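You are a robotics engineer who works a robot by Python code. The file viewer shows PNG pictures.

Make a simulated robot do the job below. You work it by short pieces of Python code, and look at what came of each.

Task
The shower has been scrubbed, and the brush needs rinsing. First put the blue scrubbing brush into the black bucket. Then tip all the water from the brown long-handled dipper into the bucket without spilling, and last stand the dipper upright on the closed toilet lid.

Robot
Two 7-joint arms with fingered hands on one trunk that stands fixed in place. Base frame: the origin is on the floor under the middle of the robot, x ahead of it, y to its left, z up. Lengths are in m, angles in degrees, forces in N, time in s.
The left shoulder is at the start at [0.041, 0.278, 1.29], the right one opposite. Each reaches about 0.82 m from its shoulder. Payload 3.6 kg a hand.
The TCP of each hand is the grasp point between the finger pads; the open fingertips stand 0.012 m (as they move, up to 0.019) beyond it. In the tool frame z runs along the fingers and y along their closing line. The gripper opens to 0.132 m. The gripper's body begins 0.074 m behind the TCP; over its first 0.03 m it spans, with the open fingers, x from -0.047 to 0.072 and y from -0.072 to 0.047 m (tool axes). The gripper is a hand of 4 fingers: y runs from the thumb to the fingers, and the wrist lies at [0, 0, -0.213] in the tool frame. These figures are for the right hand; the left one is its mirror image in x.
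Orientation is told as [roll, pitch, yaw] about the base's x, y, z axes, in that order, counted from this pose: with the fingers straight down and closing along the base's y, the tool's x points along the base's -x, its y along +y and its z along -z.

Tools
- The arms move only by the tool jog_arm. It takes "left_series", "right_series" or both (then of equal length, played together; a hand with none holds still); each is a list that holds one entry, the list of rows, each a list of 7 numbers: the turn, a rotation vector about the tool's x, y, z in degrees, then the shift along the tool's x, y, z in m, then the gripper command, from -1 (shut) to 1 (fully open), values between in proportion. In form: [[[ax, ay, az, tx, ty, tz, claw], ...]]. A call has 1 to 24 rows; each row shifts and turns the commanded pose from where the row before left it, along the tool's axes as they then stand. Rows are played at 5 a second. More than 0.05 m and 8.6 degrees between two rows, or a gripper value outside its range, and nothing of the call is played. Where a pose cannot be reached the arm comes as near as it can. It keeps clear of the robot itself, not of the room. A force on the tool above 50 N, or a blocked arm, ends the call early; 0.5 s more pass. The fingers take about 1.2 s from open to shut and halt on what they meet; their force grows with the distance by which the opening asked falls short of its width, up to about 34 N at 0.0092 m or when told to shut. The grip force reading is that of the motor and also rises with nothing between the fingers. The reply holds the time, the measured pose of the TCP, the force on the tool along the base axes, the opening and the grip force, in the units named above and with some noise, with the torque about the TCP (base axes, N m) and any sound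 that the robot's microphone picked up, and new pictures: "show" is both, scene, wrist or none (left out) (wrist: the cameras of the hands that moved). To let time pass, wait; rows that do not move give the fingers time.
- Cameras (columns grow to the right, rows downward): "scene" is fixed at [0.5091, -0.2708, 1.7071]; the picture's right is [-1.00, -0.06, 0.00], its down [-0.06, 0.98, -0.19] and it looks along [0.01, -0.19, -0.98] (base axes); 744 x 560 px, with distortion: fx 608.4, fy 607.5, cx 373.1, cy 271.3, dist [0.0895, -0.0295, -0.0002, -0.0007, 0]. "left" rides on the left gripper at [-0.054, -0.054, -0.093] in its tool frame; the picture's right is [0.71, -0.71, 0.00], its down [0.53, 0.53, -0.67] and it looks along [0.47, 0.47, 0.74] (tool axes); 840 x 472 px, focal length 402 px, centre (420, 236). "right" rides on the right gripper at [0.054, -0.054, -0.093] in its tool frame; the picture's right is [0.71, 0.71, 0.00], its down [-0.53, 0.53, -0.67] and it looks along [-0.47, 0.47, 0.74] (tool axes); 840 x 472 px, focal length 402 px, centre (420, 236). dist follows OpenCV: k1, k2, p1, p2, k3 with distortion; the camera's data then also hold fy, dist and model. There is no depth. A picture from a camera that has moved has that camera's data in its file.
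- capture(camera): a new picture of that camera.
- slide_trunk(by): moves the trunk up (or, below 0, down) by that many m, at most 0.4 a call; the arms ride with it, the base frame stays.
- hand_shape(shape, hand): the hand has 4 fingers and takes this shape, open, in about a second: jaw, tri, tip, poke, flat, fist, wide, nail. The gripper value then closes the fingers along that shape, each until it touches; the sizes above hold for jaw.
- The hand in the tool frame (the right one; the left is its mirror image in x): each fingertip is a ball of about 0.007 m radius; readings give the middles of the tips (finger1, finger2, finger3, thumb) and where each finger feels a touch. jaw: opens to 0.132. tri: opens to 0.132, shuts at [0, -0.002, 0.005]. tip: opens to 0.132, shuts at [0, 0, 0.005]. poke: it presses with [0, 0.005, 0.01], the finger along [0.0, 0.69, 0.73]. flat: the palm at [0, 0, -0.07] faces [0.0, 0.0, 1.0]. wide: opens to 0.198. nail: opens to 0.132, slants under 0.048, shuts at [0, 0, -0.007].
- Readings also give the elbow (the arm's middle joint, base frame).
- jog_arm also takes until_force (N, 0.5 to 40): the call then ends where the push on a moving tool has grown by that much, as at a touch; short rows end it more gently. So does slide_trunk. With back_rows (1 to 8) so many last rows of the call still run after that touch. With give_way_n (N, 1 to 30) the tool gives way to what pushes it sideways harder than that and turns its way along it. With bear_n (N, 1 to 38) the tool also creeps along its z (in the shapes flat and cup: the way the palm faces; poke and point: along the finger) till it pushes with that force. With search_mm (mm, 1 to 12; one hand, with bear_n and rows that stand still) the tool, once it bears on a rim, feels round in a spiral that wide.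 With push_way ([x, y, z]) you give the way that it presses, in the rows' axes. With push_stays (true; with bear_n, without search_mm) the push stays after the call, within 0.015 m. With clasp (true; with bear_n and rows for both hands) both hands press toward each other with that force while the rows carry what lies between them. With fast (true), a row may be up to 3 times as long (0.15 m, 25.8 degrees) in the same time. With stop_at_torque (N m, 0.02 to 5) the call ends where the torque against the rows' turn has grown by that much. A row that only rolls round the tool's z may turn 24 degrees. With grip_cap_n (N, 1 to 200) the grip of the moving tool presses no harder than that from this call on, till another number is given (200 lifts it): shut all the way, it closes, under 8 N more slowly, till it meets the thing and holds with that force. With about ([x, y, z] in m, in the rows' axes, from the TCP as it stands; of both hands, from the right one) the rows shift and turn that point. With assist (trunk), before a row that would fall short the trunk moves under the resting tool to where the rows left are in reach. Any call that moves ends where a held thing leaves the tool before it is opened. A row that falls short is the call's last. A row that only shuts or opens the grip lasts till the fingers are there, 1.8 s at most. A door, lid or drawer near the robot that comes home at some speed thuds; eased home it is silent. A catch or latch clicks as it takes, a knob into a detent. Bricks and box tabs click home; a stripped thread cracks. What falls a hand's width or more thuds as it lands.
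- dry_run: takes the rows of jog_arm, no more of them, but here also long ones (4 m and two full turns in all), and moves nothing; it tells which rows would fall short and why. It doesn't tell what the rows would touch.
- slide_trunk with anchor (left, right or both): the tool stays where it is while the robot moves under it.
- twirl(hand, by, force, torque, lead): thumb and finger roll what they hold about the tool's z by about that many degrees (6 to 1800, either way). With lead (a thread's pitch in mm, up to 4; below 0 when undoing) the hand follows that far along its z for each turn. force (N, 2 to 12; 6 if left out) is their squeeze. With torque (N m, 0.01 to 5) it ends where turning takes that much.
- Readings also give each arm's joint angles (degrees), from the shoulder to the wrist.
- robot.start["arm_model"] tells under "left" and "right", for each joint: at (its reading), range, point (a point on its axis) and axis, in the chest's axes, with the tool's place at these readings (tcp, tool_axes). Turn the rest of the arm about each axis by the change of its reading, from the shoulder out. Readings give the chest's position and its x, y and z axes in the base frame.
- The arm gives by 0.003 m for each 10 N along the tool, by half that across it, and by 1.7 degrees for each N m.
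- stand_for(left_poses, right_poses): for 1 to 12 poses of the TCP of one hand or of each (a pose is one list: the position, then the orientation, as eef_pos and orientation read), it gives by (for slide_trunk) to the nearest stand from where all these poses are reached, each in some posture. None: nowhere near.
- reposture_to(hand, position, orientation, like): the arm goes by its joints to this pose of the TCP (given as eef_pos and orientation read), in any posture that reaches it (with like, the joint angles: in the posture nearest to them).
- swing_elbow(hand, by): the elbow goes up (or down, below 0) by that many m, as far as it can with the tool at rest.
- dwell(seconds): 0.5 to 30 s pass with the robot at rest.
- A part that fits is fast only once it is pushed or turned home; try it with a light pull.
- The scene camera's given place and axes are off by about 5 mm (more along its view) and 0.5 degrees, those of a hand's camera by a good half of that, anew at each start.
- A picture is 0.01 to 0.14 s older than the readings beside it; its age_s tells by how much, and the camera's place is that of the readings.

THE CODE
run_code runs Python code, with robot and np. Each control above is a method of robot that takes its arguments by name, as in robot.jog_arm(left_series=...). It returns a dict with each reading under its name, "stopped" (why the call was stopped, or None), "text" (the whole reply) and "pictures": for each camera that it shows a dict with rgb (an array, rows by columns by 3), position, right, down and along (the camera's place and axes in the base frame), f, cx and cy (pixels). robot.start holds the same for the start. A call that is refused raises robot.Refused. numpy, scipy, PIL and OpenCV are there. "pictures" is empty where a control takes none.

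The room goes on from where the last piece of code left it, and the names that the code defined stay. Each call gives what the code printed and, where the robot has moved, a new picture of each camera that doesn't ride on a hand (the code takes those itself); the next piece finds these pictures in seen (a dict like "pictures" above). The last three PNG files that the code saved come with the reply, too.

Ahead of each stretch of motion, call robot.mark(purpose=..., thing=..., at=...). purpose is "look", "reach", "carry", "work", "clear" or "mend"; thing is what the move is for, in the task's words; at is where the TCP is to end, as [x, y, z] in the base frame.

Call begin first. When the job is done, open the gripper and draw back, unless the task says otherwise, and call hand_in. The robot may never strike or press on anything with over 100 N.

Request:
begin()

```text
The code runs in /workdir/runs/start0.
time: 0.0
left_eef_pos: [0.4183, -0.0057, 1.0474]
left_orientation: [0.1, 0.1, 0.1]
left_force: [-0.3, -0.4, 0.2]
left_ft_torque: [0.0, -0.02, 0.02]
left_width: 0.1322
left_finger_force: 0.0
left_shape: jaw
left_fingertips: [[-0.0735, 0.0004, 0.0056], [-0.0005, 0.0725, 0.0046], [0.0731, -0.0002, 0.0055], [-0.0001, -0.0734, 0.0045]]
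left_joint angles: [77.7, 18.0, -64.3, 87.7, -102.1, 97.4, -8.3]
left_elbow: [0.3505, 0.2682, 1.2315]
right_eef_pos: [0.3276, -0.4781, 1.0643]
right_orientation: [-0.1, -0.1, 0.0]
right_force: [-0.3, -0.3, 0.4]
right_ft_torque: [0.0, -0.02, 0.0]
right_width: 0.1317
right_finger_force: 0.0
right_shape: jaw
right_fingertips: [[0.0717, -0.0002, 0.0051], [0.0001, 0.0724, 0.0058], [-0.0724, 0.0007, 0.0048], [-0.0006, -0.0728, 0.0055]]
right_joint angles: [4.7, 87.0, -1.6, 117.7, -91.4, 93.7, 119.2]
right_elbow: [0.0597, -0.5919, 1.2601]
trunk travel left (down, up): [-0.551, 0.125]
chest position: [0.0005, -0.0004, 1.2752]
chest axes: [[1.0, 0.0, -0.0048], [0.0, 1.0, 0.0001], [0.0048, -0.0001, 1.0]]
at 0 s; pictures: scene
```

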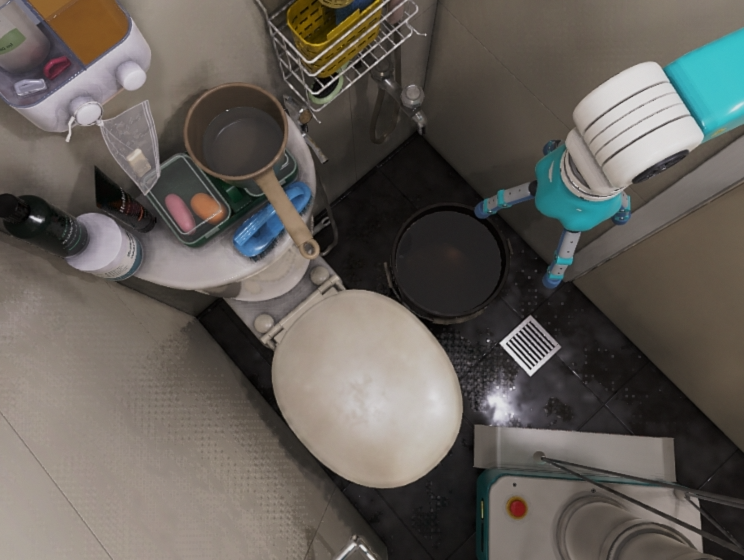

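```python
from PIL import Image
import cv2, json
print(robot.start.keys())
for k,v in robot.start.items():
    if k not in('pictures',): print(k, v)
caps={}
for c in ['scene','left','right']:
    r=robot.capture(camera=c)
    print(r.keys())
    p=r['pictures'][c]; caps[c]=p
    print({k:v for k,v in p.items() if k!='rgb'})
im=Image.fromarray(caps['scene']['rgb']); im.resize((1488,1120),Image.LANCZOS).save('s.png')
Image.fromarray(caps['left']['rgb']).save('l.png');Image.fromarray(caps['right']['rgb']).save('r.png')
```

```text
dict_keys(['stopped', 'text', 'time', 'left_eef_pos', 'left_orientation', 'left_force', 'left_ft_torque', 'left_width', 'left_finger_force', 'left_shape', 'left_fingertips', 'left_joint angles', 'left_elbow', 'right_eef_pos', 'right_orientation', 'right_force', 'right_ft_torque', 'right_width', 'right_finger_force', 'right_shape', 'right_fingertips', 'right_joint angles', 'right_elbow', 'trunk travel left (down, up)', 'chest position', 'chest axes', 'pictures', 'arm_model'])
stopped None
text time: 0.0
left_eef_pos: [0.4183, -0.0057, 1.0474]
left_orientation: [0.1, 0.1, 0.1]
left_force: [-0.3, -0.4, 0.2]
left_ft_torque: [0.0, -0.02, 0.02]
left_width: 0.1322
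left_finger_force: 0.0
left_shape: jaw
left_fingertips: [[-0.0735, 0.0004, 0.0056], [-0.0005, 0.0725, 0.0046], [0.0731, -0.0002, 0.0055], [-0.0001, -0.0734, 0.0045]]
left_joint angles: [77.7, 18.0, -64.3, 87.7, -102.1, 97.4, -8.3]
left_elbow: [0.3505, 0.2682, 1.2315]
right_eef_pos: [0.3276, -0.4781, 1.0643]
right_orientation: [-0.1, -0.1, 0.0]
right_force: [-0.3, -0.3, 0.4]
right_ft_torque: [0.0, -0.02, 0.0]
right_width: 0.1317
right_finger_force: 0.0
right_shape: jaw
right_fingertips: [[0.0717, -0.0002, 0.0051], [0.0001, 0.0724, 0.0058], [-0.0724, 0.0007, 0.0048], [-0.0006, -0.0728, 0.0055]]
right_joint angles: [4.7, 87.0, -1.6, 117.7, -91.4, 93.7, 119.2]
right_elbow: [0.0597, -0.5919, 1.2601]
trunk travel left (down, up): [-0.551, 0.125]
chest position: [0.0005, -0.0004, 1.2752]
chest axes: [[1.0, 0.0, -0.0048], [0.0, 1.0, 0.0001], [0.0048, -0.0001, 1.0]]
time 0.0
left_eef_pos [0.4183, -0.0057, 1.0474]
left_orientation [0.1, 0.1, 0.1]
left_force [-0.3, -0.4, 0.2]
left_ft_torque [0.0, -0.02, 0.02]
left_width 0.1322
left_finger_force 0.0
left_shape jaw
left_fingertips [[-0.0735, 0.0004, 0.0056], [-0.0005, 0.0725, 0.0046], [0.0731, -0.0002, 0.0055], [-0.0001, -0.0734, 0.0045]]
left_joint angles [77.7, 18.0, -64.3, 87.7, -102.1, 97.4, -8.3]
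left_elbow [0.3505, 0.2682, 1.2315]
right_eef_pos [0.3276, -0.4781, 1.0643]
right_orientation [-0.1, -0.1, 0.0]
right_force [-0.3, -0.3, 0.4]
right_ft_torque [0.0, -0.02, 0.0]
right_width 0.1317
right_finger_force 0.0
right_shape jaw
right_fingertips [[0.0717, -0.0002, 0.0051], [0.0001, 0.0724, 0.0058], [-0.0724, 0.0007, 0.0048], [-0.0006, -0.0728, 0.0055]]
right_joint angles [4.7, 87.0, -1.6, 117.7, -91.4, 93.7, 119.2]
right_elbow [0.0597, -0.5919, 1.2601]
trunk travel left (down, up) [-0.551, 0.125]
chest position [0.0005, -0.0004, 1.2752]
chest axes [[1.0, 0.0, -0.0048], [0.0, 1.0, 0.0001], [0.0048, -0.0001, 1.0]]
arm_model {'left': {'at': [77.74, 18.0, -64.25, 87.69, -102.13, 97.35, -8.33], 'range': [[-66.0, 170.0], [-23.0, 147.0], [-147.0, 147.0], [2.0, 144.0], [-164.0, 164.0], [-115.0, 115.0], [-172.0, 172.0]], 'point': [[0.0191, 0.2147, 0.0015], [0.0387, 0.278, 0.0166], [0.1302, 0.2852, -0.0019], [0.3466, 0.2731, -0.0411], [0.3883, 0.1861, -0.0352], [0.4165, -0.0061, -0.01], [0.4167, -0.0061, -0.065]], 'axis': [[0.0002, -0.9554, -0.2955], [0.2117, -0.2887, 0.9337], [-0.9772, -0.0763, 0.1979], [-0.1845, -0.1545, -0.9706], [-0.144, 0.9812, -0.1289], [0.9893, 0.1458, 0.0051], [-0.0052, 0.0001, 1.0]], 'slides': [False, False, False, False, False, False, False], 'tcp': [0.4176, -0.0061, -0.2228], 'tool_axes': [[-1.0, -0.0009, -0.0052], [-0.0009, 1.0, -0.0001], [0.0052, -0.0001, -1.0]]}, 'right': {'at': [4.68, 87.0, -1.59, 117.69, -91.38, 93.72, 119.18], 'range': [[-66.0, 170.0], [-23.0, 147.0], [-147.0, 147.0], [2.0, 144.0], [-164.0, 164.0], [-115.0, 115.0], [-172.0, 172.0]], 'point': [[0.0191, -0.2145, 0.0015], [0.0207, -0.2825, 0.0016], [0.0233, -0.376, -0.0032], [0.0586, -0.5932, -0.0129], [0.1531, -0.5738, -0.0071], [0.3237, -0.4785, 0.0063], [0.3239, -0.4785, -0.0487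]], 'axis': [[-0.0002, -0.9553, 0.2956], [-0.9966, -0.0241, -0.0787], [0.0282, -0.9983, -0.0511], [-0.0496, -0.0524, 0.9974], [0.8709, 0.4866, 0.0689], [-0.4876, 0.873, -0.0025], [0.0048, -0.0002, -1.0]], 'slides': [False, False, False, False, False, False, False], 'tcp': [0.3247, -0.4786, -0.2065], 'tool_axes': [[-1.0, -0.0001, -0.0048], [-0.0001, 1.0, -0.0002], [0.0048, -0.0002, -1.0]]}}
dict_keys(['stopped', 'text', 'taken', 'pictures'])
{'position': array([ 0.5091, -0.2708,  1.7071]), 'right': array([-0.9983, -0.059 ,  0.    ]), 'down': array([-0.0579,  0.9798, -0.1914]), 'along': array([ 0.0113, -0.1911, -0.9815]), 'f': 608.4, 'cx': 373.1, 'cy': 271.3, 'fy': 607.5, 'dist': array([ 0.0895, -0.0295, -0.0002, -0.0007,  0.    ]), 'model': 'radial', 'age_s': 0.084}
dict_keys(['stopped', 'text', 'taken', 'pictures'])
{'position': array([ 0.473 , -0.0598,  1.1394]), 'right': array([-0.7061, -0.7081,  0.0013]), 'down': array([-0.5258,  0.5256,  0.6688]), 'along': array([-0.4742,  0.4715, -0.7435]), 'f': 401.6, 'cx': 420.0, 'cy': 236.0, 'age_s': 0.103}
dict_keys(['stopped', 'text', 'taken', 'pictures'])
{'position': array([ 0.2722, -0.5322,  1.1564]), 'right': array([-7.068e-01,  7.074e-01,  4.000e-04]), 'down': array([0.5274, 0.5265, 0.6668]), 'along': array([ 0.4715,  0.4715, -0.7452]), 'f': 401.6, 'cx': 420.0, 'cy': 236.0, 'age_s': 0.1}
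at 0 s; pictures: s.png, l.png, r.png
```

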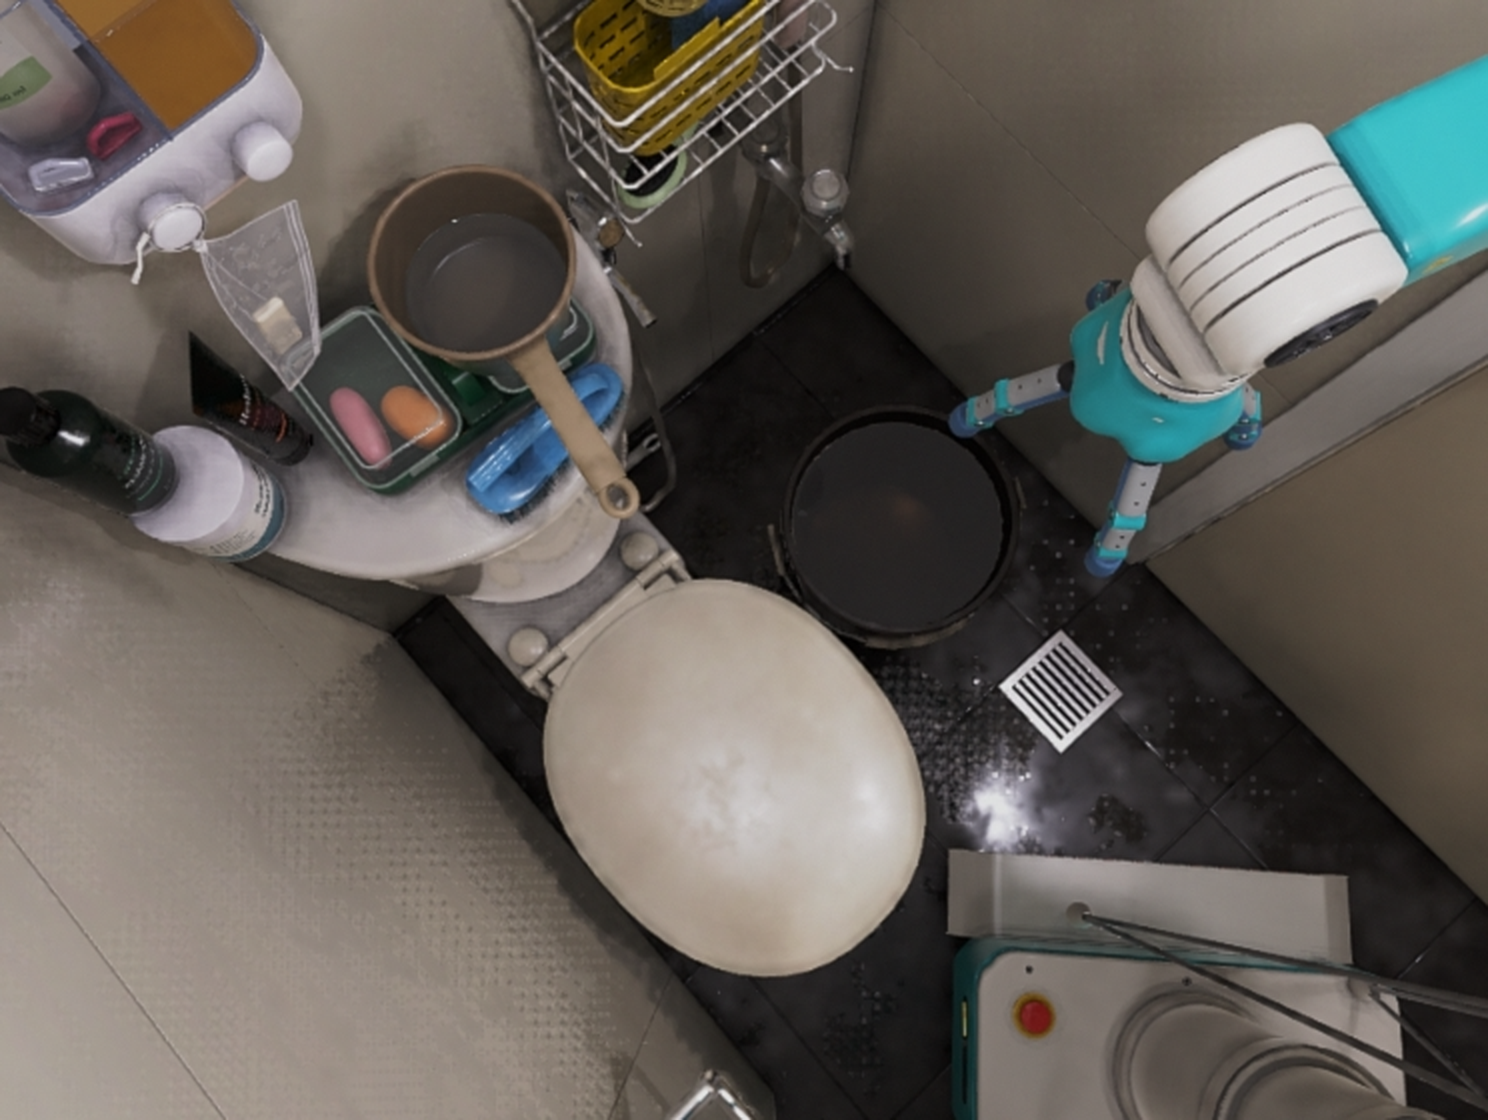

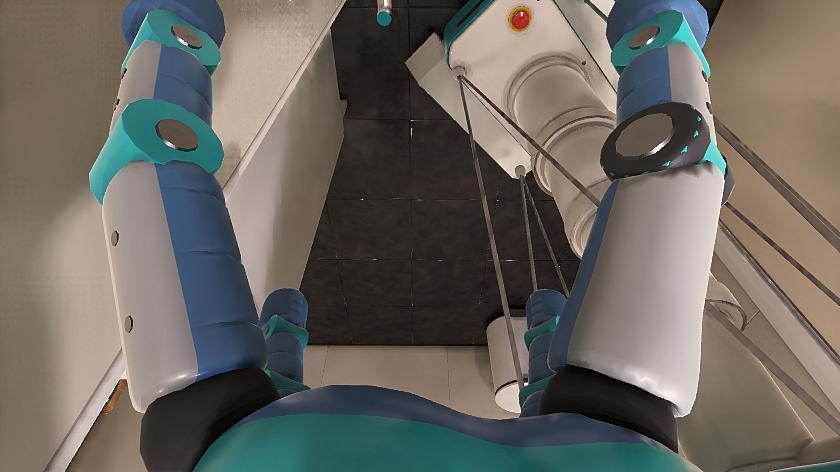

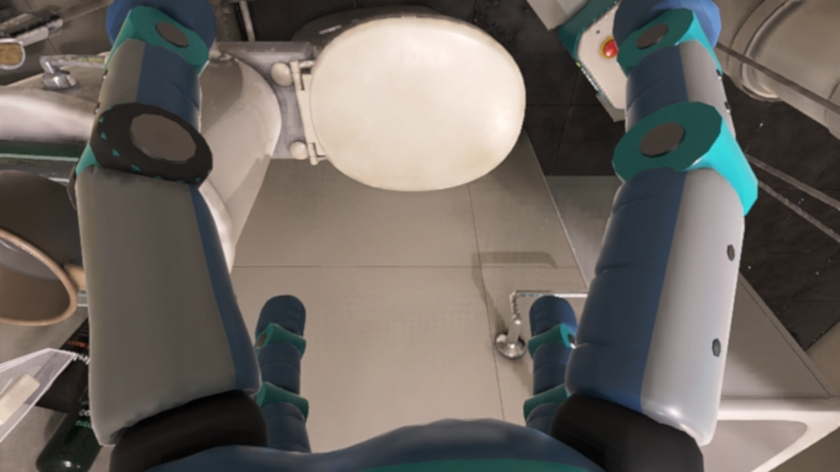

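```python
from scipy.spatial.transform import Rotation as Rot, Slerp
from scipy.optimize import least_squares
def ray(p,u,v):
    if 'dist' in p and p.get('dist') is not None:
        K=np.array([[p['f'],0,p['cx']],[0,p.get('fy',p['f']),p['cy']],[0,0,1]])
        x,y=cv2.undistortPoints(np.array([[[u,v]]],float),K,np.array(p['dist'],float))[0,0]
    else:
        x=(u-p['cx'])/p['f'];y=(v-p['cy'])/p['f']
    d=np.array(p['along'])+x*np.array(p['right'])+y*np.array(p['down'])
    return np.array(p['position']),d/np.linalg.norm(d)
def atz(p,u,v,z):
    o,d=ray(p,u,v); return o+d*(z-o[2])/d[2]
def proj(p,X):
    X=np.atleast_2d(np.array(X,float))-p['position']
    z=X@p['along'];x=X@p['right']/z;y=X@p['down']/z
    if 'dist' in p and p.get('dist') is not None:
        k1,k2,p1,p2,k3=p['dist'];r2=x*x+y*y;s=1+k1*r2+k2*r2*r2+k3*r2**3
        x,y=x*s+2*p1*x*y+p2*(r2+2*x*x),y*s+p1*(r2+2*y*y)+2*p2*x*y
    return np.stack([p['cx']+p['f']*x,p['cy']+p.get('fy',p['f'])*y],-1)
def tri(*obs):
    A=np.zeros((3,3));b=np.zeros(3);R=[]
    for p,u,v in obs:
        o,d=ray(p,u,v);M=np.eye(3)-np.outer(d,d);A+=M;b+=M@o;R.append((o,M))
    X=np.linalg.solve(A,b)
    return X,[round(float(np.linalg.norm(M@(X-o))),4) for o,M in R]
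def crop(p,box,s,name,gam=1.0,grid=20):
    a=p['rgb'].astype(float)/255
    im=Image.fromarray((a**gam*255).astype(np.uint8)).crop(box)
    im=im.resize((int((box[2]-box[0])*s),int((box[3]-box[1])*s)),Image.BICUBIC)
    from PIL import ImageDraw
    d=ImageDraw.Draw(im)
    if grid:
        for x in range((box[0]//grid+1)*grid,box[2],grid):
            X=(x+.5-box[0])*s; d.line([X,0,X,8],fill=(255,255,0)); d.text((X+2,8),str(x),fill=(255,255,0))
        for y in range((box[1]//grid+1)*grid,box[3],grid):
            Y=(y+.5-box[1])*s; d.line([0,Y,8,Y],fill=(255,255,0)); d.text((10,Y-4),str(y),fill=(255,255,0))
    im.save(name); return im
def avgcap(c,n=6):
    ps=[robot.capture(camera=c)['pictures'][c] for i in range(n)]
    p=dict(ps[-1]); p['rgb']=np.mean([q['rgb'].astype(float) for q in ps],0).round().astype(np.uint8); return p
S0=avgcap('scene');R0=avgcap('right');L0=caps['left']
crop(S0,(150,60,350,290),5,'a.png',0.8)
crop(S0,(360,170,540,350),5,'b.png',0.5)
crop(R0,(0,0,330,400),3,'c.png',0.8)
```

```text
at 0 s; pictures: a.png, b.png, c.png
```

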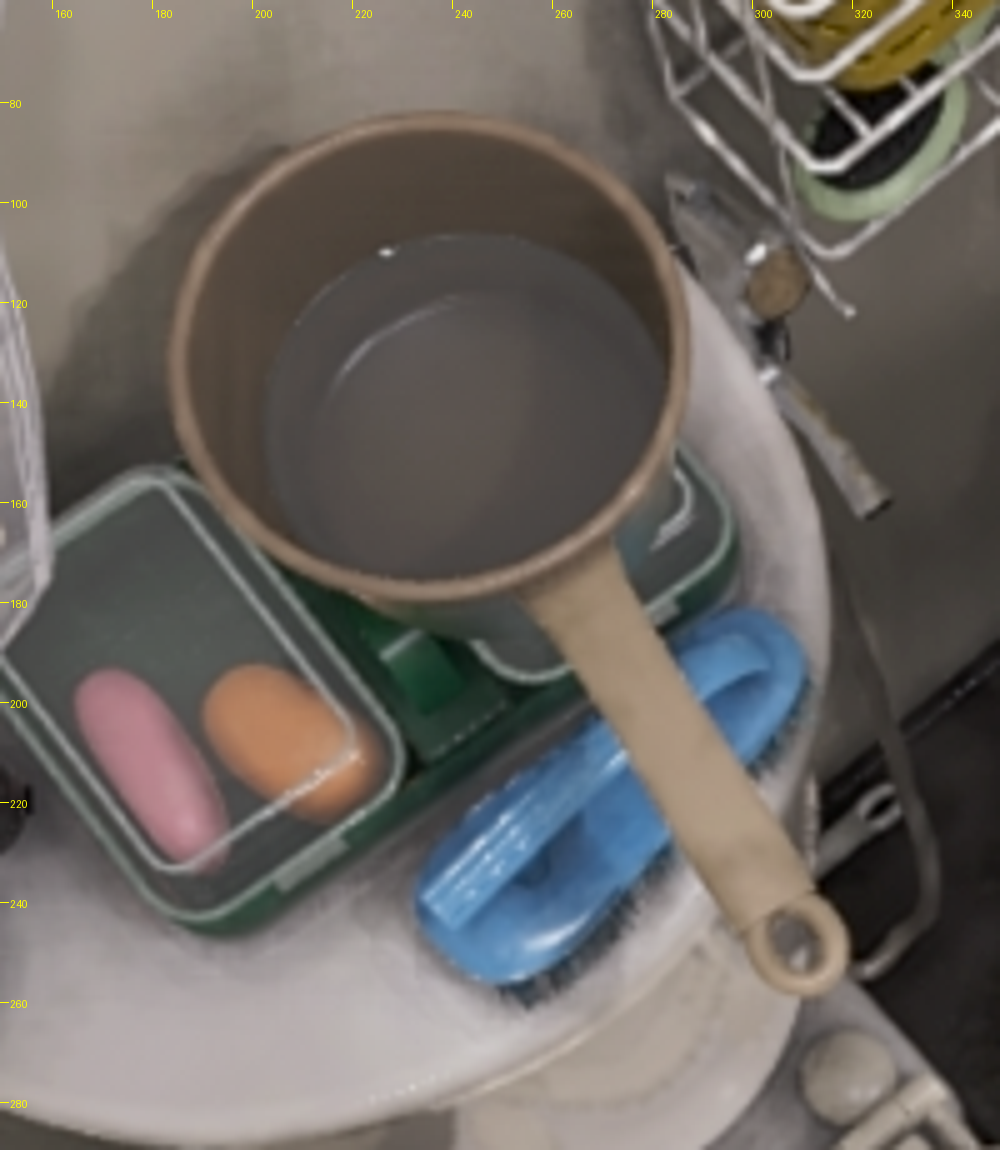

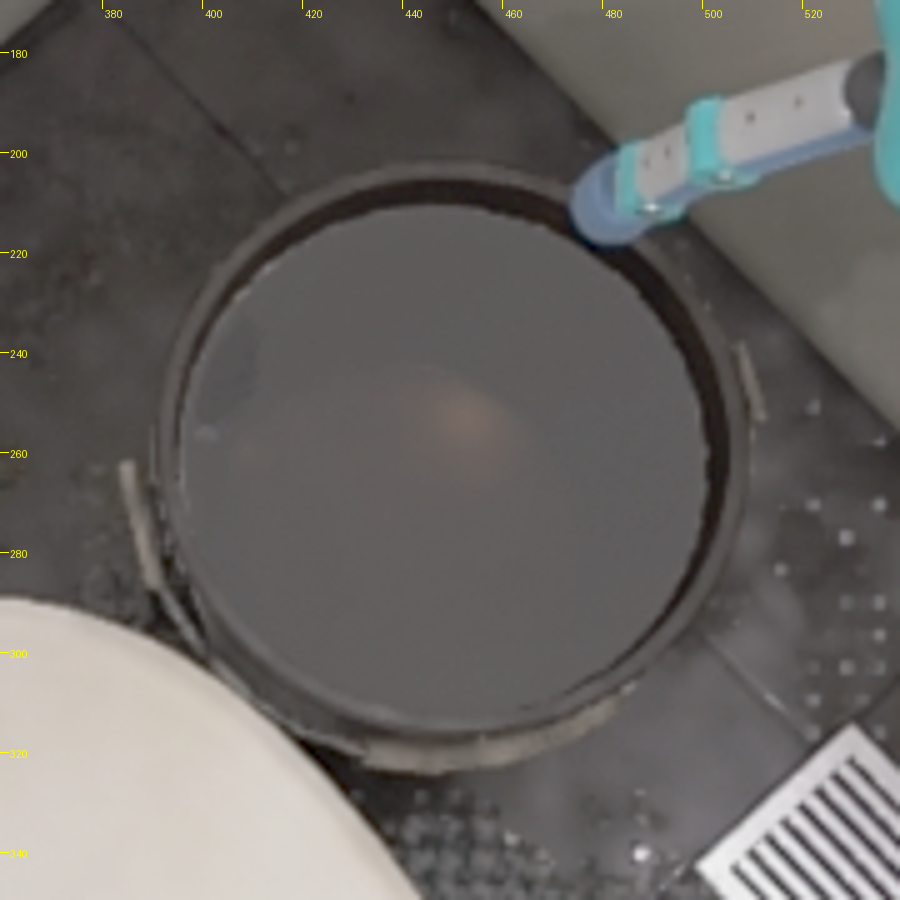

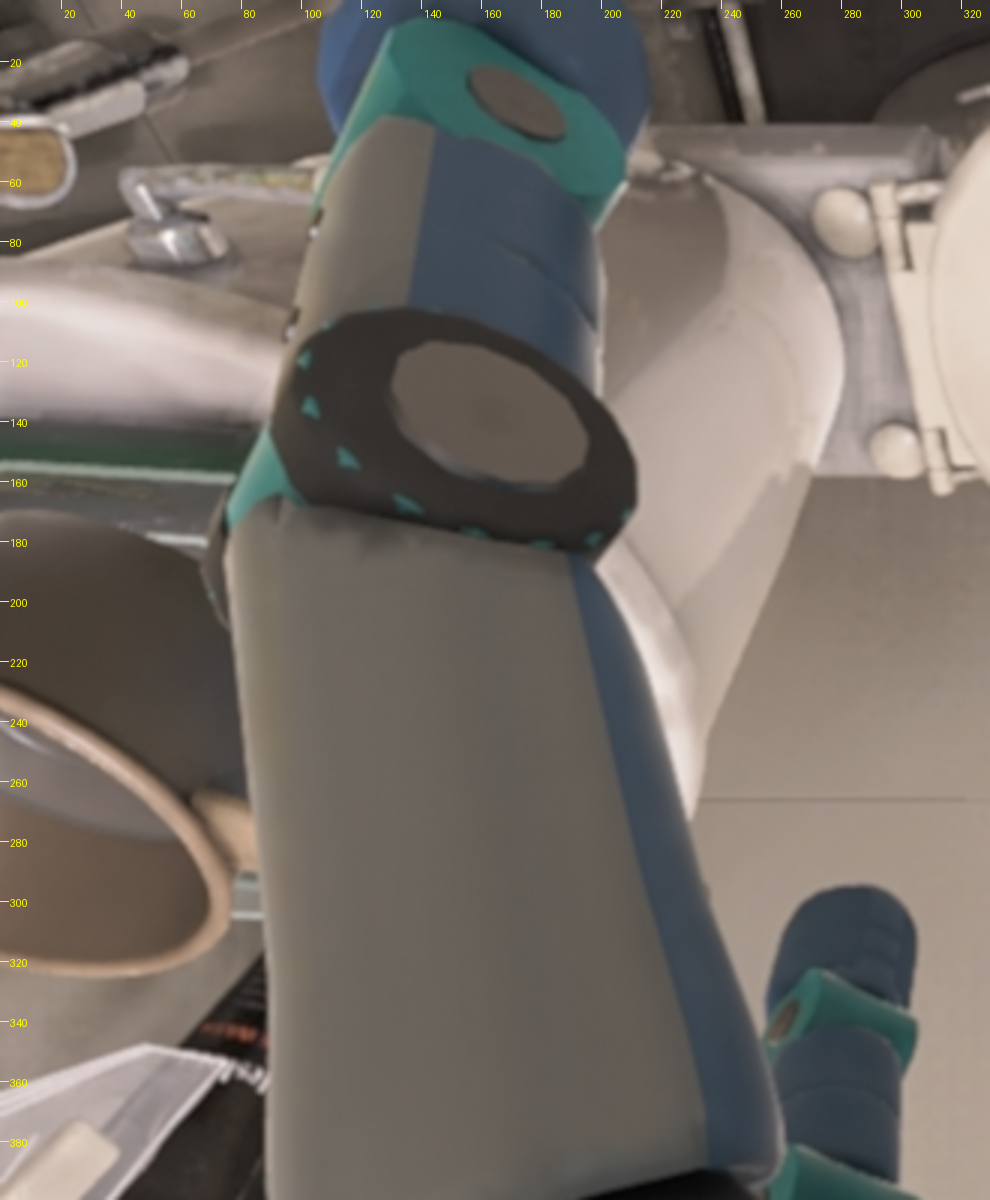

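```python
print('cap1',tri((S0,319.3,275),(R0,281,73.5)))
print('cap2',tri((S0,264,323.5),(R0,298,149.5)))
def c2(box,s,X,Y): return (box[0]+X/s-.5, box[1]+Y/s-.5)
bs=(150,60);br=(0,0)
rimS=[c2(bs,5,*q) for q in [(440,121),(300,158),(205,255),(179,360),(210,475),(300,560),(430,592),(560,562),(650,472),(682,350),(650,230),(560,152)]]
rimR=[c2(br,3,*q) for q in [(5,695),(100,748),(170,812),(215,880),(215,925),(170,958),(100,970),(20,966)]]
def circfit(obs,x0):
    def f(x):
        r=[]
        for p,pts in obs:
            t=np.linspace(0,2*np.pi,1440)
            P=proj(p,np.stack([x[0]+x[3]*np.cos(t),x[1]+x[3]*np.sin(t),x[2]+0*t],-1))
            for q in pts:
                d=np.linalg.norm(P-q,axis=1);i=d.argmin();tn=P[(i+1)%1440]-P[i-1];tn/=np.linalg.norm(tn)
                e=q-P[i]; r.append(e[0]*tn[1]-e[1]*tn[0])
        return np.array(r)
    s=least_squares(f,x0,diff_step=1e-4);return s.x,np.round(s.fun,1)
print(circfit([(S0,np.array(rimS)),(R0,np.array(rimR))],[0.68,-0.57,0.95,0.068]))
print('handle junction',tri((S0,*c2(bs,5,610,540)),(R0,*c2(br,3,197,793))))
for z in (0.0,):
  for n,q in dict(corner=(418,132),w1=(572,283),w2=(744,452),w3=(330,206),w4=(196,317),w5=(330,470),drain=(530,345)).items(): print(n,atz(S0,*q,z))
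for z in (0.38,0.42,0.45):
  print(z,'lid',[atz(S0,*q,z).round(3) for q in [(367,388),(272,375),(462,405),(355,290),(388,487)]])
for z in (0.2,0.25,0.3,0.35):
  print(z,'bucket',[atz(S0,*q,z).round(3) for q in [(449.5,259.5),(391,259),(509,259),(448,201),(450,317)]])
for z in (0.78,0.82,0.86,0.9):
  print(z,'brush',[atz(S0,*q,z).round(3) for q in [(236,243),(304,188),(250,256)]])
crop(R0,(280,0,560,220),4,'a.png',1)
crop(S0,(250,260,480,500),4,'b.png',1)
```

```text
cap1 (array([ 0.64411752, -0.51635955,  0.39835014]), [0.0065, 0.0065])
cap2 (array([ 0.75489017, -0.40405991,  0.40007437]), [0.0076, 0.0076])
(array([ 0.71726305, -0.61311386,  0.9211086 ,  0.06652381]), array([ 1.8,  1.4,  0. , -1.1, -2.7, -3.6, -4.1, -4.9, -3.4, -1.3, -0.4,
        1.5, -2.5, -0.7,  2.8,  5.1,  4.9,  2.4,  0.1, -2.1]))
handle junction (array([ 0.6671087 , -0.56831618,  0.91025792]), [0.0052, 0.0052])
corner [ 0.42020522 -1.03342846  0.        ]
w1 [-0.03404885 -0.6026319   0.        ]
w2 [-4.71146943e-01 -1.77827213e-01 -2.22044605e-16]
w3 [ 0.66562182 -0.78965452  0.        ]
w4 [ 1.01513191 -0.44383586  0.        ]
w5 [ 0.61137867 -0.05726771  0.        ]
drain [ 0.08171322 -0.42053588  0.        ]
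0.38 lid [array([ 0.522, -0.275,  0.38 ]), array([ 0.727, -0.29 ,  0.38 ]), array([ 0.319, -0.252,  0.38 ]), array([ 0.562, -0.485,  0.38 ]), array([ 0.467, -0.079,  0.38 ])]
0.42 lid [array([ 0.522, -0.274,  0.42 ]), array([ 0.72, -0.29,  0.42]), array([ 0.325, -0.252,  0.42 ]), array([ 0.56 , -0.478,  0.42 ]), array([ 0.468, -0.085,  0.42 ])]
0.45 lid [array([ 0.522, -0.274,  0.45 ]), array([ 0.715, -0.289,  0.45 ]), array([ 0.329, -0.253,  0.45 ]), array([ 0.559, -0.473,  0.45 ]), array([ 0.469, -0.089,  0.45 ])]
0.2 bucket [array([ 0.335, -0.606,  0.2  ]), array([ 0.483, -0.599,  0.2  ]), array([ 0.186, -0.616,  0.2  ]), array([ 0.345, -0.76 ,  0.2  ]), array([ 0.329, -0.46 ,  0.2  ])]
0.25 bucket [array([ 0.341, -0.595,  0.25 ]), array([ 0.484, -0.588,  0.25 ]), array([ 0.197, -0.605,  0.25 ]), array([ 0.35 , -0.744,  0.25 ]), array([ 0.335, -0.454,  0.25 ])]
0.3 bucket [array([ 0.347, -0.584,  0.3  ]), array([ 0.485, -0.577,  0.3  ]), array([ 0.207, -0.593,  0.3  ]), array([ 0.356, -0.728,  0.3  ]), array([ 0.341, -0.447,  0.3  ])]
0.35 bucket [array([ 0.353, -0.573,  0.35 ]), array([ 0.486, -0.566,  0.35 ]), array([ 0.218, -0.582,  0.35 ]), array([ 0.361, -0.711,  0.35 ]), array([ 0.347, -0.441,  0.35 ])]
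0.78 brush [array([ 0.736, -0.484,  0.78 ]), array([ 0.637, -0.58 ,  0.78 ]), array([ 0.712, -0.464,  0.78 ])]
0.82 brush [array([ 0.726, -0.474,  0.82 ]), array([ 0.632, -0.566,  0.82 ]), array([ 0.703, -0.456,  0.82 ])]
0.86 brush [array([ 0.716, -0.465,  0.86 ]), array([ 0.626, -0.553,  0.86 ]), array([ 0.695, -0.448,  0.86 ])]
0.9 brush [array([ 0.706, -0.456,  0.9  ]), array([ 0.621, -0.54 ,  0.9  ]), array([ 0.686, -0.439,  0.9  ])]
at 0 s; pictures: a.png, b.png
```

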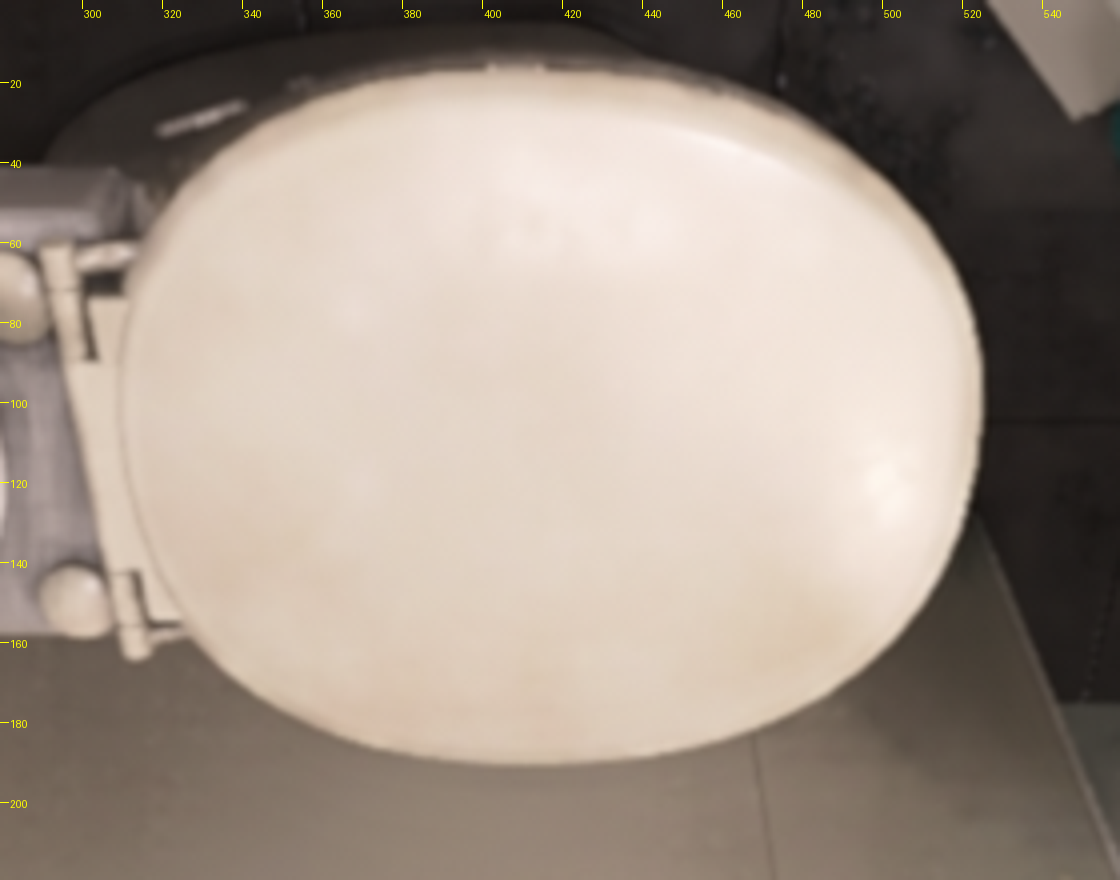

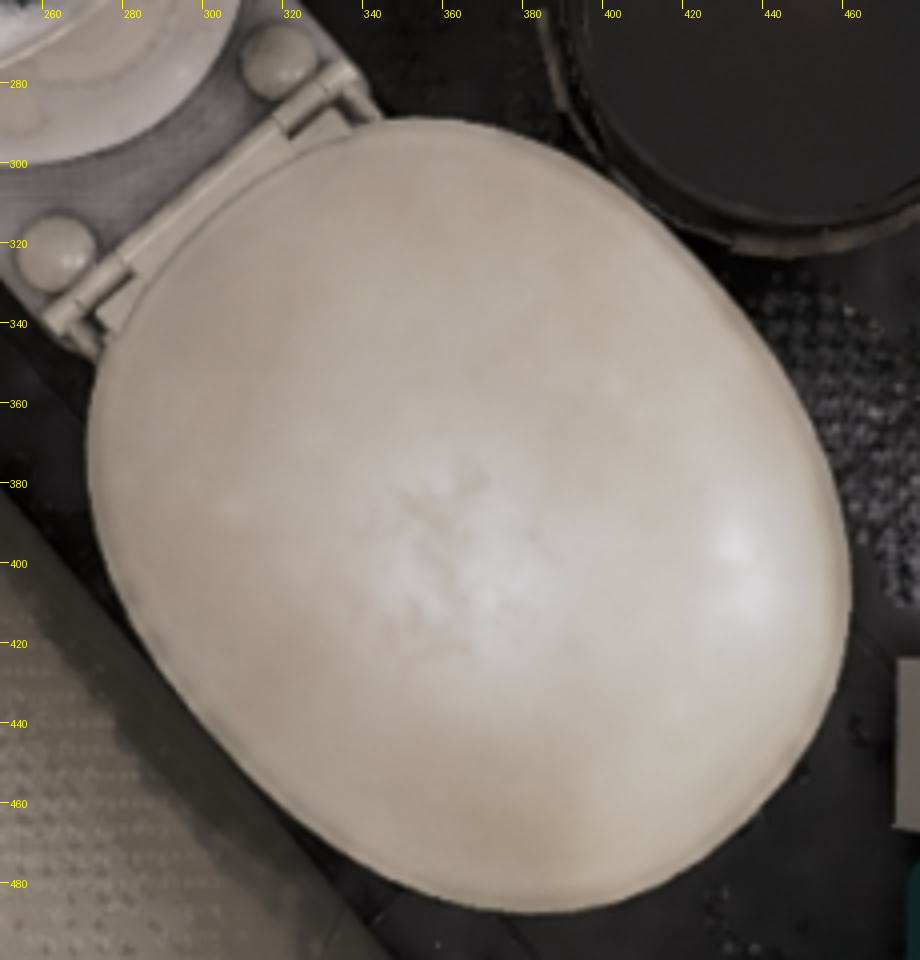

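```python
R_home=np.diag([-1.,1,-1])
def ori2R(o): return Rot.from_euler('xyz',o,degrees=True).as_matrix()@R_home
def R2ori(R): return Rot.from_matrix(R@R_home.T).as_euler('xyz',degrees=True)
def Rtool(heading,tilt,roll):
    # tilt from straight down toward heading; roll about tool z. roll=0: tool -x toward heading (when vertical)
    return Rot.from_euler('z',heading,degrees=True).as_matrix()@Rot.from_euler('y',-tilt,degrees=True).as_matrix()@R_home@Rot.from_euler('z',roll,degrees=True).as_matrix()
def sf(*poses):
    try:
        r=robot.stand_for(right_poses=[list(map(float,p))+list(map(float,R2ori(R))) for p,R in poses]); return r
    except robot.Refused as e: return str(e)
print(sf(([0.63,-0.51,0.915],Rtool(-56,0,45))))
for t in (0,10,20,30,45,60,90):
    r=sf(([0.63,-0.51,0.915],Rtool(-56,t,45)));print('handle',t,r['text'][:150])
for t in (0,15,30,45,60,75):
    r=sf(([0.70,-0.50,0.81],Rtool(-45,t,45)));print('brush',t,r['text'][:150])
print(atz(S0,309,249,0.92),atz(S0,264,173,0.915))
```

```text
{'stopped': None, 'text': 'by: None', 'by': None, 'pictures': {}}
handle 0 by: None
handle 10 by: None
handle 20 by: None
handle 30 by: -0.2
handle 45 by: -0.3
handle 60 by: -0.3
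handle 90 by: -0.3
brush 0 by: None
brush 15 by: None
brush 30 by: None
brush 45 by: -0.4
brush 60 by: -0.5
brush 75 by: -0.4
[ 0.60478119 -0.44915089  0.92      ] [ 0.67460076 -0.55263195  0.915     ]
at 0 s; pictures: scene
```

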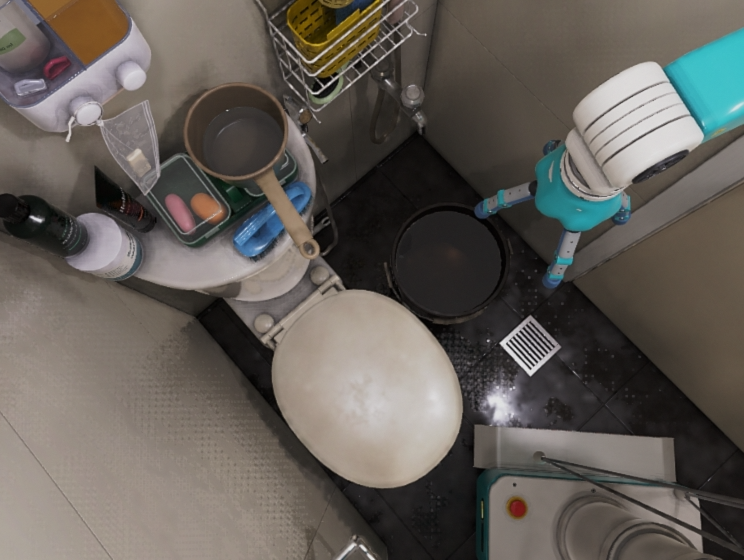

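```python
L0=avgcap('left')
def bw(X): X=np.array(X);return np.round([(X[0]-X[1])/2**.5,(X[0]+X[1])/2**.5,X[2]],3)
X,e=tri((S0,355,538),(R0,513,293));print('holder corner',X,bw(X),e)
for q in [(333,20),(345,102),(343,135),(305,265),(320,345),(480,345),(406,62),(432,33),(445,55),(520,170),(495,315)]:
    X=atz(L0,*q,0);print(q,X.round(3),bw(X))
for q in [(522,130),(547,177),(620,177),(740,260),(782,348)]:
    X=atz(R0,*q,0);print('R',q,X.round(3),bw(X))
crop(L0,(0,0,480,472),2.4,'a.png',0.8,40)
crop(R0,(440,0,840,472),2.4,'b.png',0.8,40)
crop(L0,(400,0,840,472),2.4,'c.png',0.8,40)
```

```text
holder corner [ 0.52576949 -0.05560903  0.72157859] [0.411 0.332 0.722] [0.0029, 0.0029]
(333, 20) [0.433 0.294 0.   ] [0.099 0.514 0.   ]
(345, 102) [0.276 0.445 0.   ] [-0.119  0.51   0.   ]
(343, 135) [0.215 0.534 0.   ] [-0.225  0.529  0.   ]
(305, 265) [-0.035  1.107  0.   ] [-0.807  0.758  0.   ]
(320, 345) [-0.421  1.542  0.   ] [-1.388  0.793  0.   ]
(480, 345) [-0.992  0.971  0.   ] [-1.388 -0.015  0.   ]
(406, 62) [0.228 0.236 0.   ] [-0.005  0.329  0.   ]
(432, 33) [0.231 0.135 0.   ] [0.068 0.259 0.   ]
(445, 55) [0.166 0.148 0.   ] [0.013 0.222 0.   ]
(520, 170) [-0.28   0.219  0.   ] [-0.353 -0.043  0.   ]
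(495, 315) [-0.849  0.765  0.   ] [-1.141 -0.059  0.   ]
R (522, 130) [0.464 0.111 0.   ] [0.25  0.406 0.   ]
R (547, 177) [0.506 0.315 0.   ] [0.135 0.581 0.   ]
R (620, 177) [0.33  0.492 0.   ] [-0.115  0.581  0.   ]
R (740, 260) [0.174 1.217 0.   ] [-0.738  0.983  0.   ]
R (782, 348) [0.234 2.067 0.   ] [-1.296  1.627  0.   ]
at 0 s; pictures: a.png, b.png, c.png
```

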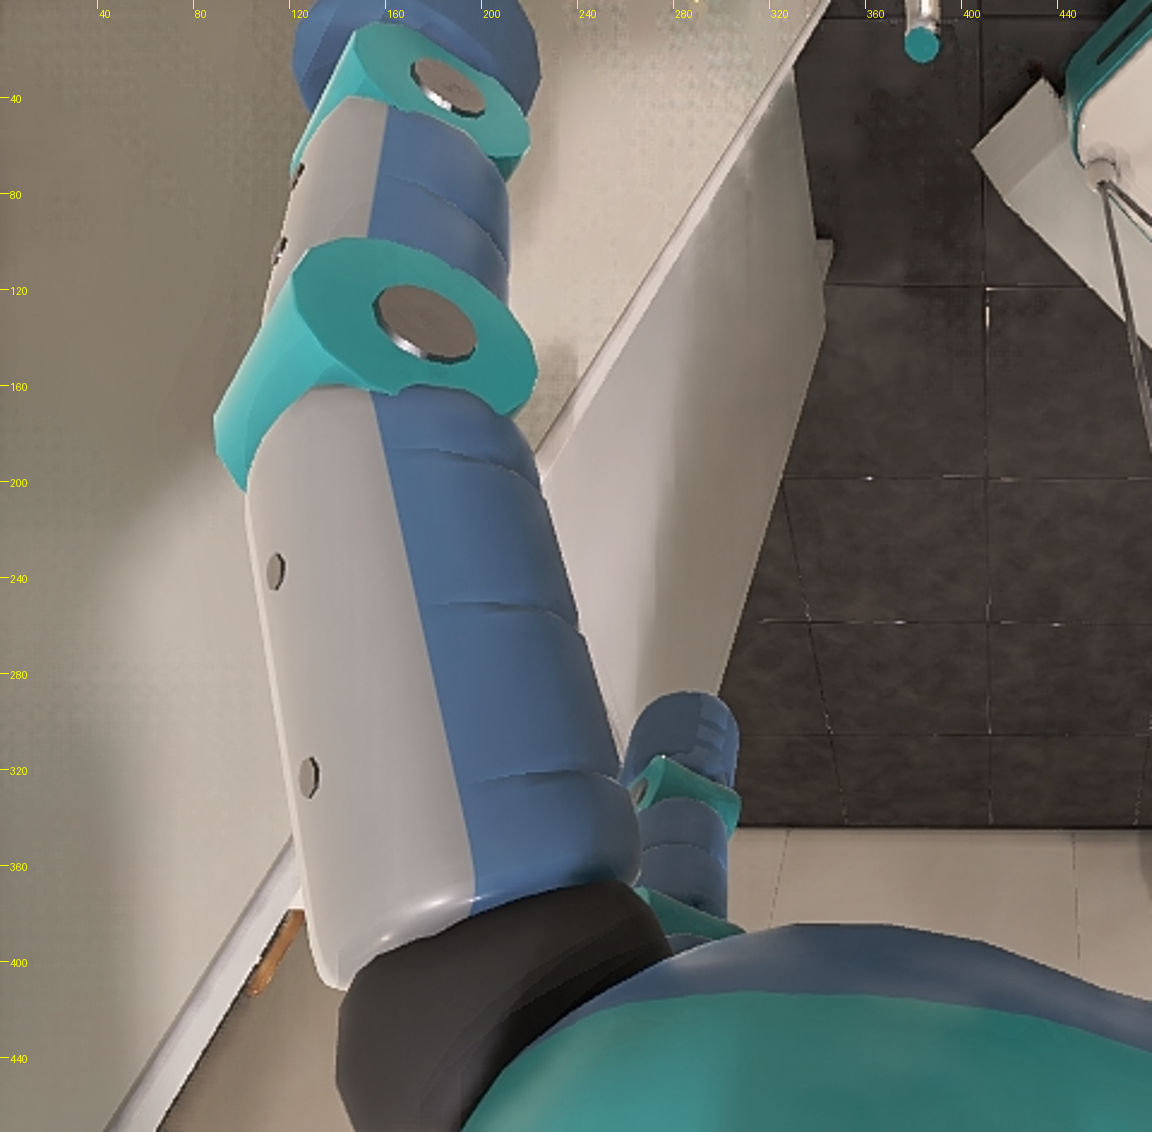

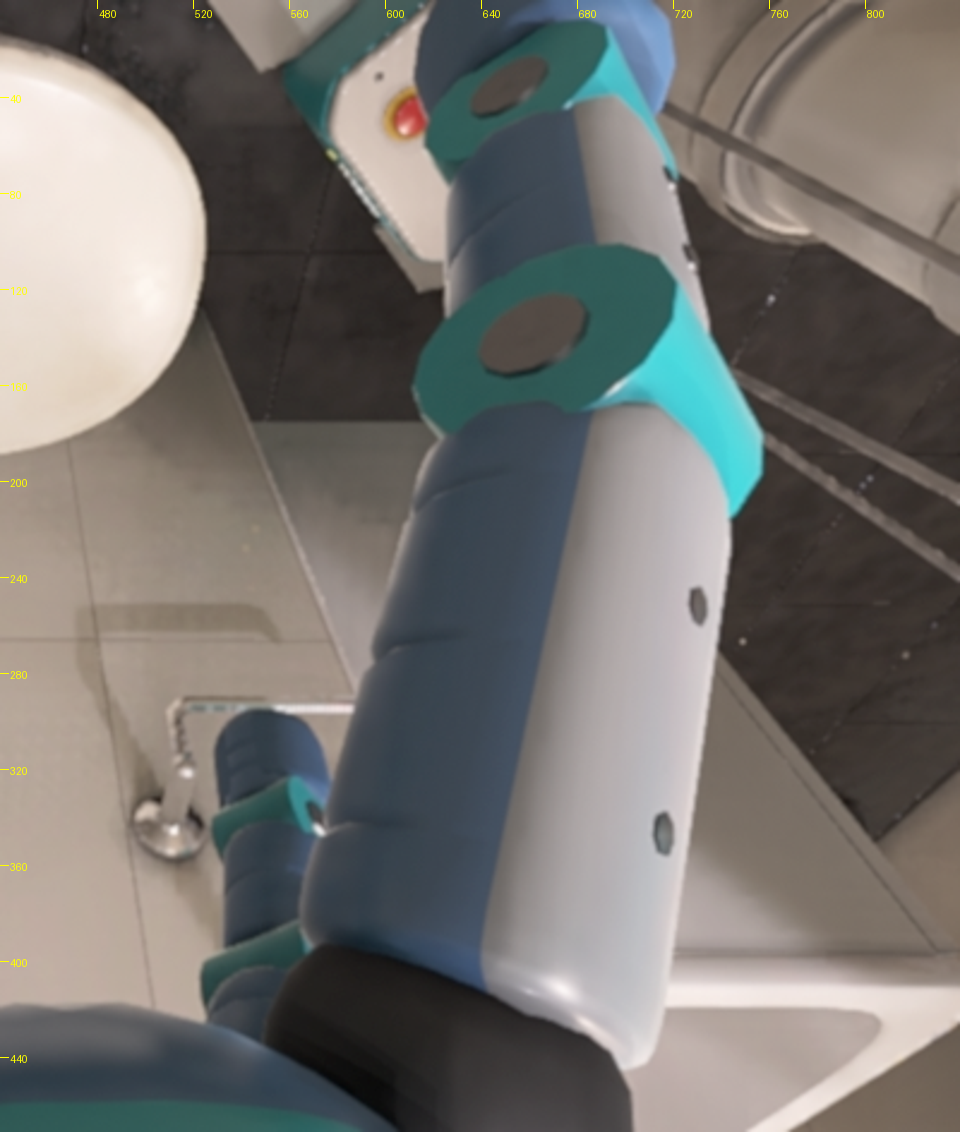

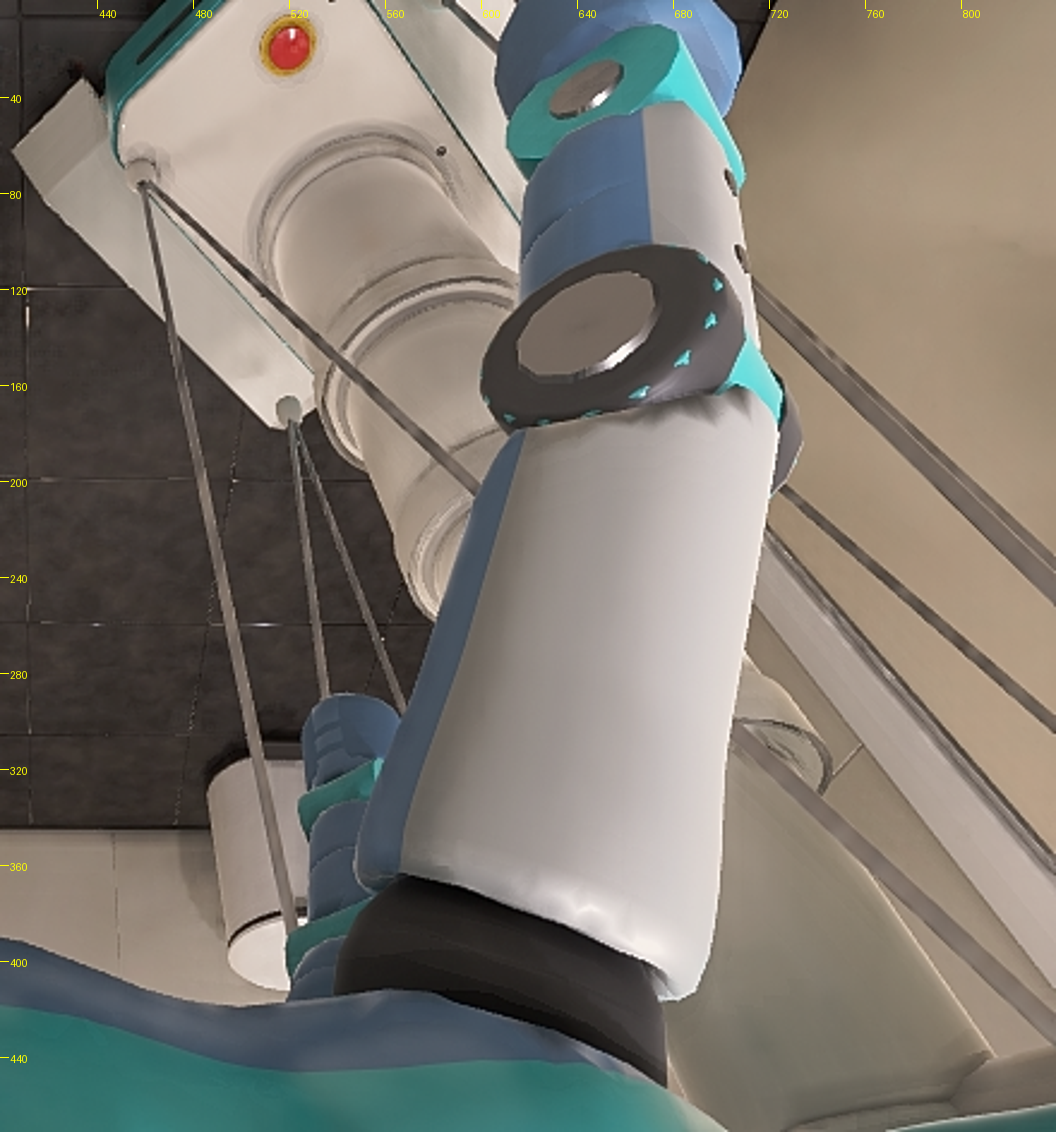

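```python
state=robot.start
def pose(h='right',s=None):
    s=s or state
    return np.array(s[h+'_eef_pos'],float),ori2R(s[h+'_orientation'])
def rows_from(poses,claws):
    rows=[]
    for (p0,Ra),(p1,Rb),c in zip(poses[:-1],poses[1:],claws):
        a=Rot.from_matrix(Ra.T@Rb).as_rotvec(degrees=True);t=Ra.T@(p1-p0)
        rows.append([*map(float,a),*map(float,t),float(c)])
    return rows
def ease(n,k=0.5):
    s=np.linspace(0,1,n+1); return (1-k)*s+k*(0.5-0.5*np.cos(np.pi*s))
def path(keys,n,k=0.6,ts=None):
    from scipy.interpolate import PchipInterpolator, CubicSpline
    from scipy.spatial.transform import RotationSpline
    P=np.array([q[0] for q in keys],float);Rs=Rot.from_matrix([q[1] for q in keys])
    if ts is None:
        d=[max(np.linalg.norm(P[i+1]-P[i])/0.05,(Rs[i].inv()*Rs[i+1]).magnitude()*57.3/8.6,1e-3) for i in range(len(P)-1)]
        ts=np.r_[0,np.cumsum(d)]/np.sum(d)
    s=np.clip(ease(n,k),0,1);ts=np.array(ts);ts[-1]=1
    PP=PchipInterpolator(ts,P)(s); RR=Slerp(ts,Rs)(s).as_matrix()
    return list(zip(PP,RR))
def mx(rows): 
    r=np.array(rows);return np.linalg.norm(r[:,:3],axis=1).max().round(1),np.linalg.norm(r[:,3:6],axis=1).max().round(3)
AM=robot.start['arm_model']
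def fk(q,h='right',s=None,dz=0):
    s=s or state;m=AM[h];T=np.eye(4);pts=[]
    for i in range(7):
        a=np.array(m['axis'][i]);a/=np.linalg.norm(a);p=np.array(m['point'][i])
        pts.append((T@np.r_[p,1])[:3])
        R=Rot.from_rotvec(a*np.radians(q[i]-m['at'][i])).as_matrix();M=np.eye(4);M[:3,:3]=R;M[:3,3]=p-R@p;T=T@M
    C=np.array(s['chest axes']).T;c=np.array(s['chest position'])+[0,0,dz]
    return c+C@(T@np.r_[m['tcp'],1])[:3],C@T[:3,:3]@np.array(m['tool_axes']).T,[c+C@p for p in pts]
def ik(p,R,q0,h='right',dz=0,reg=2e-4):
    rg=np.array(AM[h]['range']);q0=np.clip(q0,rg[:,0]+.6,rg[:,1]-.6)
    def f(q):
        a,B,_=fk(q,h,dz=dz);return np.r_[(a-p)*10,Rot.from_matrix(B.T@R).as_rotvec()*2,(q-q0)*reg]
    s=least_squares(f,q0,bounds=(rg[:,0]+.5,rg[:,1]-.5));return s.x,np.linalg.norm(s.fun[:3])/10,np.degrees(np.linalg.norm(s.fun[3:6])/2)
print(fk(state['right_joint angles'])[:2])
Rv=Rtool(-30,75,0)
for roll in (-135,-45,45,135):
    R=Rtool(-30,75,roll);print(roll,'camdir',(R@np.array([1,-1,0])/2**.5).round(2))
roll=[r for r in (-135,-45,45,135) if (Rtool(-30,75,r)@np.array([1,-1,0]))@np.array([-.5,-.866,0])>1.2][0]
PR=path([pose('right'),(np.array([0.47,-0.48,0.90]),Rtool(-30,75,roll))],14)
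PL=path([pose('left'),(np.array([0.33,-0.07,1.04]),pose('left')[1])],14)
rr=rows_from(PR,[1]*14);rl=rows_from(PL,[1]*14);print(roll,mx(rr))
print(robot.dry_run(left_series=[rl],right_series=[rr]))
for h,PP in(('right',PR),('left',PL)):
    q=np.array(state[h+'_joint angles'])
    for p,R in PP[1:]:
        q,e,ea=ik(p,R,q,h)
    print(h,q.round(),e,ea,bw(fk(q,h)[2][3]))
```

```text
(array([ 0.32435395, -0.47893002,  1.06714479]), array([[-1.00002284e+00, -1.54772828e-05,  6.43092097e-04],
       [-1.41952090e-05,  1.00000000e+00, -2.46047417e-04],
       [-6.43108500e-04, -2.45577114e-04, -1.00002283e+00]]))
-135 camdir [ 0.22 -0.13  0.97]
-45 camdir [-0.5  -0.87  0.  ]
45 camdir [-0.22  0.13 -0.97]
135 camdir [ 0.5   0.87 -0.  ]
-45 (np.float64(7.3), np.float64(0.021))
{'stopped': None, 'text': 'right hand would fall short: row 9, 10, 11, 12, 13, 14 (row 9: joint 5 at its end (1 is at the shoulder); short by 0.018 m and 6.0 degrees; another posture of the arm reaches the last pose; with assist the robot looks for a place from which the rows are in reach)\nleft fingertips at the last pose, as now bent (base frame): [[0.403, -0.07, 1.036], [0.33, 0.003, 1.036], [0.257, -0.071, 1.036], [0.33, -0.143, 1.036]]\nright fingertips at the last pose, as now bent (base frame): [[0.435, -0.52, 0.85], [0.486, -0.432, 0.85], [0.509, -0.445, 0.948], [0.458, -0.534, 0.949]]', 'right hand would fall short': 'row 9, 10, 11, 12, 13, 14 (row 9: joint 5 at its end (1 is at the shoulder); short by 0.018 m and 6.0 degrees; another posture of the arm reaches the last pose; with assist the robot looks for a place from which the rows are in reach)', 'left fingertips at the last pose, as now bent (base frame)': [[0.403, -0.07, 1.036], [0.33, 0.003, 1.036], [0.257, -0.071, 1.036], [0.33, -0.143,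 1.036]], 'right fingertips at the last pose, as now bent (base frame)': [[0.435, -0.52, 0.85], [0.486, -0.432, 0.85], [0.509, -0.445, 0.948], [0.458, -0.534, 0.949]], 'pictures': {}}
right [  67.   61. -112.  102. -163.   80.  171.] 0.025929711172853153 23.43385780483257 [ 0.535 -0.168  1.244]
left [  78.    7.  -67.   93. -104.   98.    7.] 5.221497733863872e-08 2.3442213667738535e-05 [0.086 0.392 1.219]
at 0 s; pictures: scene
```

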